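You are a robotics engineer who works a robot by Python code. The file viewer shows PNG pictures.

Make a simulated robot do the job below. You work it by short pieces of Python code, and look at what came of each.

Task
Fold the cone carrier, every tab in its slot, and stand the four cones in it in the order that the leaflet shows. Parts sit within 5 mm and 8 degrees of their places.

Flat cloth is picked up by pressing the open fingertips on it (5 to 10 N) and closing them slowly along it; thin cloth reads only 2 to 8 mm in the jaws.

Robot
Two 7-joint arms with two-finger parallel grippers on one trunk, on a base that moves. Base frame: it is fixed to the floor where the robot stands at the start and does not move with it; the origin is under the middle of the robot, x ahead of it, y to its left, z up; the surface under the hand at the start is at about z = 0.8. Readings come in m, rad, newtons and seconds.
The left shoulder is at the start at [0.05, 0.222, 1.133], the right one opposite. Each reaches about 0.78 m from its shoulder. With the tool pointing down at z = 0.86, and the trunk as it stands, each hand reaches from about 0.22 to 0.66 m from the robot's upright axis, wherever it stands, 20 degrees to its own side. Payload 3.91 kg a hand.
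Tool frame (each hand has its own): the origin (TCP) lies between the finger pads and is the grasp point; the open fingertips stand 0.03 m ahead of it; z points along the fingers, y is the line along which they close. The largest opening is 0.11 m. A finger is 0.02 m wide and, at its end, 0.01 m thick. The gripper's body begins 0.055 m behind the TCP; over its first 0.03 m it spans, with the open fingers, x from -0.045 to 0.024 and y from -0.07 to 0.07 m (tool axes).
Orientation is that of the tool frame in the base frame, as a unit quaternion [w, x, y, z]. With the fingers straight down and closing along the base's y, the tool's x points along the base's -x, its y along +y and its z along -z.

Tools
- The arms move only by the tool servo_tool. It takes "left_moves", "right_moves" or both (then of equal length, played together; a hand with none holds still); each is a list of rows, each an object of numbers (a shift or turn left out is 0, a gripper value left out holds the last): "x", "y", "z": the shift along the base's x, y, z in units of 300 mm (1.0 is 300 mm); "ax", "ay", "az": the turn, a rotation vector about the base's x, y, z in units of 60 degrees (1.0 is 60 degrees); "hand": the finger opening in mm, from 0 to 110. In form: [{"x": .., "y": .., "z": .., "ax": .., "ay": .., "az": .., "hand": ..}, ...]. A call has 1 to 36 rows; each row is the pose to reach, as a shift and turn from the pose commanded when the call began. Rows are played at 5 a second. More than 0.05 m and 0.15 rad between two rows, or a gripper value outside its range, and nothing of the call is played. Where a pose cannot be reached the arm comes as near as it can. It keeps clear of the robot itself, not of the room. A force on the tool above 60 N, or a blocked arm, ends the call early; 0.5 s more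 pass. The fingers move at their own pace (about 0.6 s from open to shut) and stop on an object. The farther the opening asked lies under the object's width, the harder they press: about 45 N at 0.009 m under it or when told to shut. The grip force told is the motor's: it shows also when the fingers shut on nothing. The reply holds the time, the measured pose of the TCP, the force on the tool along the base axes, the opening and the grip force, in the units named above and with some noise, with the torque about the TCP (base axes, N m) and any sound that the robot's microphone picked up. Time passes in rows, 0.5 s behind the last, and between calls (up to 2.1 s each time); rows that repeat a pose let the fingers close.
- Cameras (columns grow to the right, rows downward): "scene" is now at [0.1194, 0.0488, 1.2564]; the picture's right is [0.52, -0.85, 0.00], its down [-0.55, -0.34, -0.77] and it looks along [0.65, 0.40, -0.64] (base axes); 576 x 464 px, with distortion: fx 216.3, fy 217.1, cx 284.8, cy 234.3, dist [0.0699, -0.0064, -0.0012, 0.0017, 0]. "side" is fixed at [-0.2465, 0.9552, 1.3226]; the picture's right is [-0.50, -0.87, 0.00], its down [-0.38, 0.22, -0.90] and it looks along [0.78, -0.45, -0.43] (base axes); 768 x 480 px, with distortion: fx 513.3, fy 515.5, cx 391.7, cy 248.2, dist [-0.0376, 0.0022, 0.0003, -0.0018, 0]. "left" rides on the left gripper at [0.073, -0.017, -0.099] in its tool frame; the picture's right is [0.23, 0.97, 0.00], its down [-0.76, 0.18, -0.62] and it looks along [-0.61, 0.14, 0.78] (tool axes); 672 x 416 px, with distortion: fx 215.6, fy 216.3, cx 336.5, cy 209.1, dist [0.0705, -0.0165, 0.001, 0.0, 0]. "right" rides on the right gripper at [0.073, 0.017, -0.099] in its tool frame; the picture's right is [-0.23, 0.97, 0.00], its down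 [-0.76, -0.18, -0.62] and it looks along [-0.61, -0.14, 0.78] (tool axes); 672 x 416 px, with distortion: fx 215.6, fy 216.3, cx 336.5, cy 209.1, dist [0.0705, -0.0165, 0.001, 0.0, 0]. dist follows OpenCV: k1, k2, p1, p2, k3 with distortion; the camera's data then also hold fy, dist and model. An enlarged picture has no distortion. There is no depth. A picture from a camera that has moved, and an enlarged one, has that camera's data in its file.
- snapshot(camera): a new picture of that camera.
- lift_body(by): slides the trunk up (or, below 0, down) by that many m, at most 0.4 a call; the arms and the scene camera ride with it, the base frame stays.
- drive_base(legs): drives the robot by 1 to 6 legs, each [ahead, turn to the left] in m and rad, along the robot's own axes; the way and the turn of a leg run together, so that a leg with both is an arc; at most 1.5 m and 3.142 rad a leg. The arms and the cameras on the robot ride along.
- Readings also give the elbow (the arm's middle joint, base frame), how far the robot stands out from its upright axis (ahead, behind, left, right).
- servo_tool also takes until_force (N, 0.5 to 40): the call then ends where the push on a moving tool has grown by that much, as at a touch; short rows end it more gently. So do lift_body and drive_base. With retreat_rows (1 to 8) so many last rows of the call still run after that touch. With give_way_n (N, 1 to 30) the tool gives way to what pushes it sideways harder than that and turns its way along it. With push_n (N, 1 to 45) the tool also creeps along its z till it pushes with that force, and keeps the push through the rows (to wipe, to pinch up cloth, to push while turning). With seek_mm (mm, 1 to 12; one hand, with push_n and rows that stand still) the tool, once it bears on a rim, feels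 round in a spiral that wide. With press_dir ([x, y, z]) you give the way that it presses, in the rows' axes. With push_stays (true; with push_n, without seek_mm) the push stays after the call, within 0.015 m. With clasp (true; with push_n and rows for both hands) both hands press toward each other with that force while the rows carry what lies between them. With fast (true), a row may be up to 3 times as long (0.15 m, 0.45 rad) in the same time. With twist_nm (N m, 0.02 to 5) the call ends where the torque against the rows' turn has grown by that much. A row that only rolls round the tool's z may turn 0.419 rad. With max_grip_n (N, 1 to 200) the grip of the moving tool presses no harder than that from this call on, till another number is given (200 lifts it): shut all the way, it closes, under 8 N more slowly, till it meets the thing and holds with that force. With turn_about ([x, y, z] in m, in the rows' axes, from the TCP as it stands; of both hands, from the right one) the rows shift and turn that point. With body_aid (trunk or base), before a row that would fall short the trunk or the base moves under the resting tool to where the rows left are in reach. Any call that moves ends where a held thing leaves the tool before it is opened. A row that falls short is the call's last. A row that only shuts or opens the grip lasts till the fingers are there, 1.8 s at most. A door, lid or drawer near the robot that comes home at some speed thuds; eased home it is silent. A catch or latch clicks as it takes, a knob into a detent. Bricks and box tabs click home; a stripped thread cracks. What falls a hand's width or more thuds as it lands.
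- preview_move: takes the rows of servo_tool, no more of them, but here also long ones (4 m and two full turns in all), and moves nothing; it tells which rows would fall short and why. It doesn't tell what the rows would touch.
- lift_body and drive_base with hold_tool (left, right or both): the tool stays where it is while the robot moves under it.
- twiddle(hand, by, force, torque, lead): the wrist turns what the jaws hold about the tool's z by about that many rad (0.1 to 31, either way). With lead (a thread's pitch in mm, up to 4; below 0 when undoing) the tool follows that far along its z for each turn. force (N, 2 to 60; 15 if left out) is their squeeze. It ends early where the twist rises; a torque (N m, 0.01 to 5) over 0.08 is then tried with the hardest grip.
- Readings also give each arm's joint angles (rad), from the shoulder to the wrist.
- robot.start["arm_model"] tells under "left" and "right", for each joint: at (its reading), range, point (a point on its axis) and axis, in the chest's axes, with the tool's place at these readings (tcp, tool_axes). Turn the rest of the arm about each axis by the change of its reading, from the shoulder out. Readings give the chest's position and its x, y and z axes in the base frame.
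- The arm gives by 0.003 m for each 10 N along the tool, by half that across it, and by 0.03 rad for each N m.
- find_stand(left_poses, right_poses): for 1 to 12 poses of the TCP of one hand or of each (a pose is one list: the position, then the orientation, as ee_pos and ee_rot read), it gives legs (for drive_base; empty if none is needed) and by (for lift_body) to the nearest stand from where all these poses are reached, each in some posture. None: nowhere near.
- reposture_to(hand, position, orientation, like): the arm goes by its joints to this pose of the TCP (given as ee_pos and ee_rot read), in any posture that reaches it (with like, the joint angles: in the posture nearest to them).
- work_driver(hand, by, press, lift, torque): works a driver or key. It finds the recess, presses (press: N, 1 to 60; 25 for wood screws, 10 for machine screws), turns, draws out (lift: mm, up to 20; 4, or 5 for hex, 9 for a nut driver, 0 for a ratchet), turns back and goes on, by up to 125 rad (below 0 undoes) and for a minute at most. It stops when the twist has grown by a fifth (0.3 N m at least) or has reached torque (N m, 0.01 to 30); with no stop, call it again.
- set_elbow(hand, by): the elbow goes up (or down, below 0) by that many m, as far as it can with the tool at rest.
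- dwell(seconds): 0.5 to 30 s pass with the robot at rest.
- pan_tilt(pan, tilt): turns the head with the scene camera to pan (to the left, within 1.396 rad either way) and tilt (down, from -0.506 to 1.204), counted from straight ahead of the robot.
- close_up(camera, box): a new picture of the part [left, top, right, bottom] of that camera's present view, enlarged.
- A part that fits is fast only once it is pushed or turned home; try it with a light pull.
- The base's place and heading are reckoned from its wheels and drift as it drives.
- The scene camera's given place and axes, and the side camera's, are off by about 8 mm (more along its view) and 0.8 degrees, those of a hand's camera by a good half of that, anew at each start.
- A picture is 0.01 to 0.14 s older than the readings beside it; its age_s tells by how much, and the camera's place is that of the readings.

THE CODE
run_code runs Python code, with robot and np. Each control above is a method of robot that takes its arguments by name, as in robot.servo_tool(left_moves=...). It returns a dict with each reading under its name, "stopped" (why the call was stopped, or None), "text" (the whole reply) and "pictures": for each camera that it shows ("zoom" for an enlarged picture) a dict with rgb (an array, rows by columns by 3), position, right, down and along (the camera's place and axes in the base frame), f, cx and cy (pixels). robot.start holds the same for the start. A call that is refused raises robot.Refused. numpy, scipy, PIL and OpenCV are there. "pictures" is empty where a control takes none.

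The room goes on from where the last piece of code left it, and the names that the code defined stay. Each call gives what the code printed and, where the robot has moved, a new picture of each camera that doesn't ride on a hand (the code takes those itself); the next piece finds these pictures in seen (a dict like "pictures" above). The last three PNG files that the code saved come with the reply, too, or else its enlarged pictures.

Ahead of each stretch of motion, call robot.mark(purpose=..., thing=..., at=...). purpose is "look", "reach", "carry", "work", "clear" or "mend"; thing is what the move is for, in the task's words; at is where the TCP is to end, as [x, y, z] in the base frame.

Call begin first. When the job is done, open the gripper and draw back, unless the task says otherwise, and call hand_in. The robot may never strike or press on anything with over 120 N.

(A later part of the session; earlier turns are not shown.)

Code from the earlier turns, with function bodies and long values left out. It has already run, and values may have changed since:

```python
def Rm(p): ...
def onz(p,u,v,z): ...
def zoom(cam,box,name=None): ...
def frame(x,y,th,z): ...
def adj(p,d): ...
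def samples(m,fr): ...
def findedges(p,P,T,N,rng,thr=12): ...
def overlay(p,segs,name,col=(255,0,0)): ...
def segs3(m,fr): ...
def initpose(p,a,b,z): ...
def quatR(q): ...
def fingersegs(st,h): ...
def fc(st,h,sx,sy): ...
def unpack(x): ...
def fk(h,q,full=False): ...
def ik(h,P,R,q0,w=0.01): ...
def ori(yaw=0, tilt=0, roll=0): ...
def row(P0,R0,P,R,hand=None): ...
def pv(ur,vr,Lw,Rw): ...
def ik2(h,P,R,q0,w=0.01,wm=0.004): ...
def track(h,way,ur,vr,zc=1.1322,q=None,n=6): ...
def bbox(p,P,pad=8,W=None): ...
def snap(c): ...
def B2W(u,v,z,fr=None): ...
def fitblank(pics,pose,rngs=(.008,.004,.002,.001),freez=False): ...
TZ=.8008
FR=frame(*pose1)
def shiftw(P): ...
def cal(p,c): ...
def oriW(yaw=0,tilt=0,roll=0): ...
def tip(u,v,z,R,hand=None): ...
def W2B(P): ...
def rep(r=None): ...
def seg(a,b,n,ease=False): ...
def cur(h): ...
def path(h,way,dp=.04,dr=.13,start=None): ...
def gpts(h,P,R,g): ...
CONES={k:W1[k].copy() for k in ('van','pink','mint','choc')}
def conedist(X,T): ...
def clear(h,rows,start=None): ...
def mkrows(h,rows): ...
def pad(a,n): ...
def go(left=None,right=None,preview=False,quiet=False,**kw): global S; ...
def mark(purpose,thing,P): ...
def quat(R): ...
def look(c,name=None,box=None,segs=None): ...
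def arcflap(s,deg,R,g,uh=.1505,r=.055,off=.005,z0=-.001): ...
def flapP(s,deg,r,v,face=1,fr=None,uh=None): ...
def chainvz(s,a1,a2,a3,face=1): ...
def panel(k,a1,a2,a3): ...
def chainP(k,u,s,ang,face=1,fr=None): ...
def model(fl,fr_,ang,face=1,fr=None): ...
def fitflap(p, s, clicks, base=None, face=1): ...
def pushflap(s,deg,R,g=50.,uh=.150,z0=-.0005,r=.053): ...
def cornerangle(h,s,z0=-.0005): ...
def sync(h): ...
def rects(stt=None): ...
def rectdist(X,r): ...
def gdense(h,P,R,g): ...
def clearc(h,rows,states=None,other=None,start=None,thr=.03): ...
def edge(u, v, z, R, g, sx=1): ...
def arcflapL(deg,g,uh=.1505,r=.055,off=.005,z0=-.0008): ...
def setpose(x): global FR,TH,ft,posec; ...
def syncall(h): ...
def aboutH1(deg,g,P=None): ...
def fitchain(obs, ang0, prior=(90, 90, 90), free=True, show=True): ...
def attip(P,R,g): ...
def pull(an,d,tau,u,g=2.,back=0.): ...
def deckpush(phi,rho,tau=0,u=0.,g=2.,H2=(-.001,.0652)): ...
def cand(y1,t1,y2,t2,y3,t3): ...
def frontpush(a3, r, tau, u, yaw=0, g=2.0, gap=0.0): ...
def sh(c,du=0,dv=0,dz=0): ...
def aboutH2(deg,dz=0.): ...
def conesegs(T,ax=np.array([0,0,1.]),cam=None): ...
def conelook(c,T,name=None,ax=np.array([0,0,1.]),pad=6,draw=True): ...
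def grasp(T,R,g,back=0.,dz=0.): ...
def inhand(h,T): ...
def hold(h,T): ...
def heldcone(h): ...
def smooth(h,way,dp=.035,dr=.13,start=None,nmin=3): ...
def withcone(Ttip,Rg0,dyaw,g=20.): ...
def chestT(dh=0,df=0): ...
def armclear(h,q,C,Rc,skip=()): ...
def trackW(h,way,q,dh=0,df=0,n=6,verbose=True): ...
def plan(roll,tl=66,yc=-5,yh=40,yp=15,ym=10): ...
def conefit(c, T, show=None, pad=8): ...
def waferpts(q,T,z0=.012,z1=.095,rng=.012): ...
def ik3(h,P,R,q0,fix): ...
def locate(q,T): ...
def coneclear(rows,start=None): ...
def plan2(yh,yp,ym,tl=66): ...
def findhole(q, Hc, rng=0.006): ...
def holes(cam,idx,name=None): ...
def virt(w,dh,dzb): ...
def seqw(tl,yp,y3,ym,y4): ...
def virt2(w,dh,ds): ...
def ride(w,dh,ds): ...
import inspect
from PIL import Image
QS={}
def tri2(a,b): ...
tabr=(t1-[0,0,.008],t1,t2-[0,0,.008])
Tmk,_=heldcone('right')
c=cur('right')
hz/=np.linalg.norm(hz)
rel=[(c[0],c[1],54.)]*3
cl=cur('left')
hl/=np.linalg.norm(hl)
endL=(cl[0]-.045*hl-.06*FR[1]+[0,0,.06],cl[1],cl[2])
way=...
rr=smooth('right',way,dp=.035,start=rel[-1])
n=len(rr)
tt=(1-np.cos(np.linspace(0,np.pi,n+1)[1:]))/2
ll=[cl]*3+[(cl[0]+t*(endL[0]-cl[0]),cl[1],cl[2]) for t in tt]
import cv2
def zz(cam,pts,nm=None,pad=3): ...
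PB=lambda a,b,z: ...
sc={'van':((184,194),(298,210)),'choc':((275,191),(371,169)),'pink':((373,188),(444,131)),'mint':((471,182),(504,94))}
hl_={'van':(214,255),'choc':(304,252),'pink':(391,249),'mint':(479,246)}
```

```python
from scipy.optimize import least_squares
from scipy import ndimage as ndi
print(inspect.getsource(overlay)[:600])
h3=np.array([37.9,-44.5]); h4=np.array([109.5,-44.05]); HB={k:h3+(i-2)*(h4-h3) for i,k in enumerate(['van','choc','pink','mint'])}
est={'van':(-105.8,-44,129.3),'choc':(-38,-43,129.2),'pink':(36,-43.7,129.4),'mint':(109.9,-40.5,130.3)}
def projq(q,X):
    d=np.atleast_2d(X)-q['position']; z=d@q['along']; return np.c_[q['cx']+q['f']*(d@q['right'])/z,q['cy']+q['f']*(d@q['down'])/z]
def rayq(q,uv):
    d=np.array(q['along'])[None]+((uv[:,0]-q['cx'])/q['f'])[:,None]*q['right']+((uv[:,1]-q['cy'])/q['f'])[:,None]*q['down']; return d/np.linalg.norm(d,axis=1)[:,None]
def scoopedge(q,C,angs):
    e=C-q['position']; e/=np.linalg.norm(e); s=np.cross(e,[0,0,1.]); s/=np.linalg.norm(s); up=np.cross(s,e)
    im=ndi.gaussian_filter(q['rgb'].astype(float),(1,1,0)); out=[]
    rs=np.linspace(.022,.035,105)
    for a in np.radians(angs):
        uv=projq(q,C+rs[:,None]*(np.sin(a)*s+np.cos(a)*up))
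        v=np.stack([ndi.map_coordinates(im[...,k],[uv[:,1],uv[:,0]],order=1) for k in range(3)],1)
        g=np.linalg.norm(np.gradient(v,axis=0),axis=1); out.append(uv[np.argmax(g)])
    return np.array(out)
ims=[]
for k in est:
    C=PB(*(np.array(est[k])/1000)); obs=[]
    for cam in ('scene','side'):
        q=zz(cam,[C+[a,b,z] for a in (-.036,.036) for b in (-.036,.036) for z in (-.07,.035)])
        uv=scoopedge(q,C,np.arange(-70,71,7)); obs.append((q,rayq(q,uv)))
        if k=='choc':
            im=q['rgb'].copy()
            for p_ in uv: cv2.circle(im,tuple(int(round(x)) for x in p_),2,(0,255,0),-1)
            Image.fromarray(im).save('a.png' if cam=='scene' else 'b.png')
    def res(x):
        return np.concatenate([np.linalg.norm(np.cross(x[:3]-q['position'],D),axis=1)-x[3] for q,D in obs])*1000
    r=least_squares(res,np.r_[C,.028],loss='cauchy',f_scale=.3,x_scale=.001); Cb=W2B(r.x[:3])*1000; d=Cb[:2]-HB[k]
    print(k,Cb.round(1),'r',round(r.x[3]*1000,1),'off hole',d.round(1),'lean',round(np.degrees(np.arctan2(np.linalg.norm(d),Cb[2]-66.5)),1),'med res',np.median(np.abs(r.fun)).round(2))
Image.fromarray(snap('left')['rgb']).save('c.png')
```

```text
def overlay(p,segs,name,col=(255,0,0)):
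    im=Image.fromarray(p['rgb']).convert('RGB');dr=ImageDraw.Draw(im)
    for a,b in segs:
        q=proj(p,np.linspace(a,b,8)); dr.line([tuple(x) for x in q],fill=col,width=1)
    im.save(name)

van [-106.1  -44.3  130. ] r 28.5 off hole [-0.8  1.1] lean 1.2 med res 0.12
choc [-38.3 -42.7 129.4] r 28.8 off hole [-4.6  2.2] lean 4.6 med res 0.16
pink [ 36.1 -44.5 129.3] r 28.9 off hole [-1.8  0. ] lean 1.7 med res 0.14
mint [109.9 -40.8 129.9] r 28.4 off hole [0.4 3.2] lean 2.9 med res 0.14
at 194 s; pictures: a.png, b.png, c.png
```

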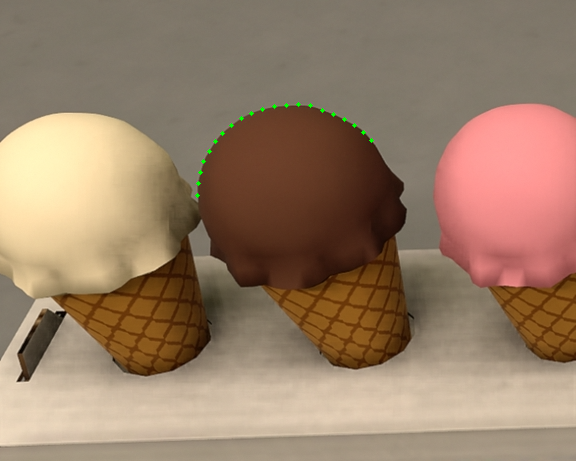

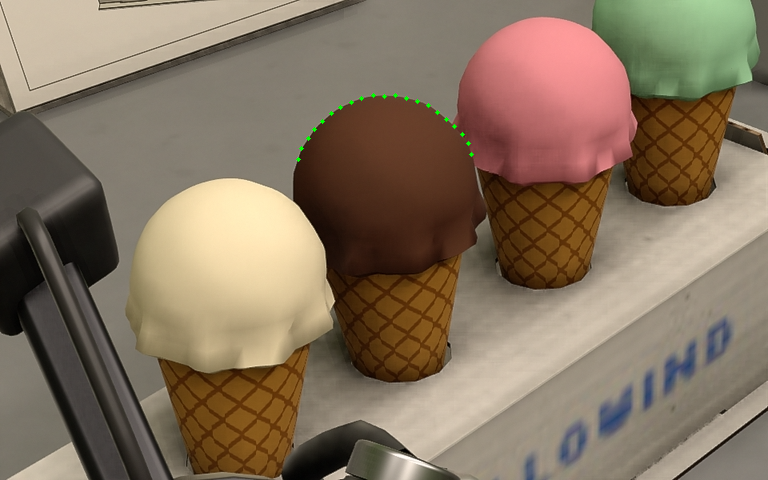

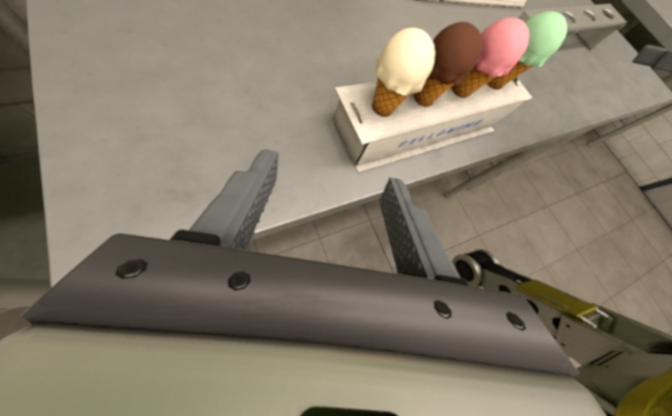

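```python
shiftS=.00115*FR[1]-.00095*FR[2]   # side camera vs scene camera, from holes 3 and 4
mid=(h3+h4)/2; e_=(h4-h3)/np.linalg.norm(h4-h3); HB={k:mid+(i-2.5)*72*e_ for i,k in enumerate(['van','choc','pink','mint'])}
def waferedge(q,A,ax,zs):
    im=ndi.gaussian_filter(q['rgb'].astype(float),(1,1,0)); out=[]
    for z in zs:
        C=A+ax*(z-.0665); e=C-q['position']; s=np.cross(e,ax); s/=np.linalg.norm(s); r0=.003+.187*(z-.002)
        for sg in (-1,1):
            rs=np.linspace(r0-.004,r0+.005,73); uv=projq(q,C+sg*rs[:,None]*s)
            v=np.stack([ndi.map_coordinates(im[...,k],[uv[:,1],uv[:,0]],order=1) for k in range(3)],1)
            sat=(v[:,0]-v[:,2])/(v.sum(1)+1); 
            if sat[:8].mean()>.25 and sat[-8:].mean()<.13:
                th=(v[:8,2].mean()+v[-8:,2].mean())/2; i=np.where(v[:,2]<th)[0]
                if len(i): out.append(uv[i[-1]])
    return np.array(out).reshape(-1,2)
for k in est:
    C=PB(*(np.array(est[k])/1000)); obs=[]; wob=[]; A0=PB(*(HB[k]/1000),.0665); ax0=(C-A0)/np.linalg.norm(C-A0)
    for cam in ('scene','side'):
        q=zz(cam,[C+[a,b,z] for a in (-.036,.036) for b in (-.036,.036) for z in (-.075,.035)])
        if cam=='side': q['position']=q['position']+shiftS
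        uv=scoopedge(q,C,np.arange(-70,71,7)); obs.append((q,rayq(q,uv)))
        w=waferedge(q,A0,ax0,np.arange(.071,.1,.002)); wob.append((q,rayq(q,w)))
        if k=='choc':
            im=q['rgb'].copy()
            for p_ in w: cv2.circle(im,tuple(int(round(x)) for x in p_),2,(0,255,0),-1)
            Image.fromarray(im).save('a.png' if cam=='scene' else 'b.png')
    r=least_squares(lambda x:np.concatenate([np.linalg.norm(np.cross(x[:3]-q['position'],D),axis=1)-x[3] for q,D in obs])*1000,np.r_[C,.028],loss='cauchy',f_scale=.3,x_scale=.001)
    Cs=r.x[:3]; Cb=W2B(Cs)*1000
    def rw(x):
        A=A0+x[0]*FR[1]+x[1]*FR[2]; ax=(Cs-A)/np.linalg.norm(Cs-A); o=[]
        for q,D in wob:
            for d in D:
                zz_=np.linspace(-.01,.05,121); P=A+zz_[:,None]*ax
                o.append((np.linalg.norm(np.cross(P-q['position'],d),axis=1)-(x[2]+.187*zz_)).min()*1000)
        return np.array(o)
    r2=least_squares(rw,[0,0,.015],loss='cauchy',f_scale=.3,x_scale=.001,diff_step=None)
    a=r2.x[:2]*1000; d=Cb[:2]-HB[k]
    print(k,'scoop off',d.round(1),round(np.linalg.norm(d),1),'| at deck',a.round(1),'r',round(r2.x[2]*1000,1),'| lean',round(np.degrees(np.arctan2(np.linalg.norm(d-a),Cb[2]-66.5)),1),'n',[len(D) for _,D in wob],np.median(np.abs(r2.fun)).round(2))
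```

```text
van scoop off [ 0.9 -0.1] 0.9 | at deck [0.9 0. ] r 14.9 | lean 0.1 n [22, 30] 0.08
choc scoop off [-3.4  0.8] 3.5 | at deck [-0.4  0.8] r 15.0 | lean 2.7 n [30, 27] 0.08
pink scoop off [-1.3 -1.4] 1.9 | at deck [-0.3 -0.2] r 14.9 | lean 1.4 n [23, 21] 0.08
mint scoop off [0.4 1.9] 2.0 | at deck [0.2 2.2] r 15.0 | lean 0.3 n [25, 14] 0.09
at 194 s; pictures: a.png, b.png
```

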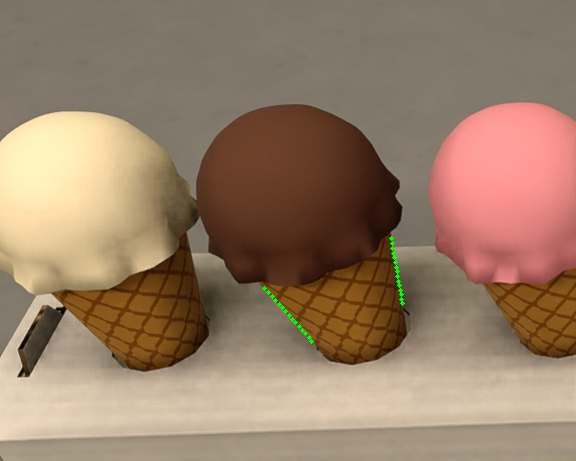

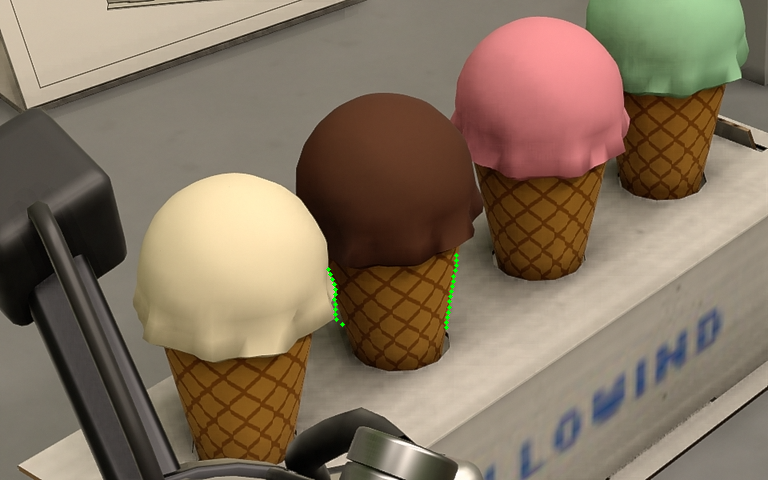

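Request:
hand_in()

```text
Handed in.
```

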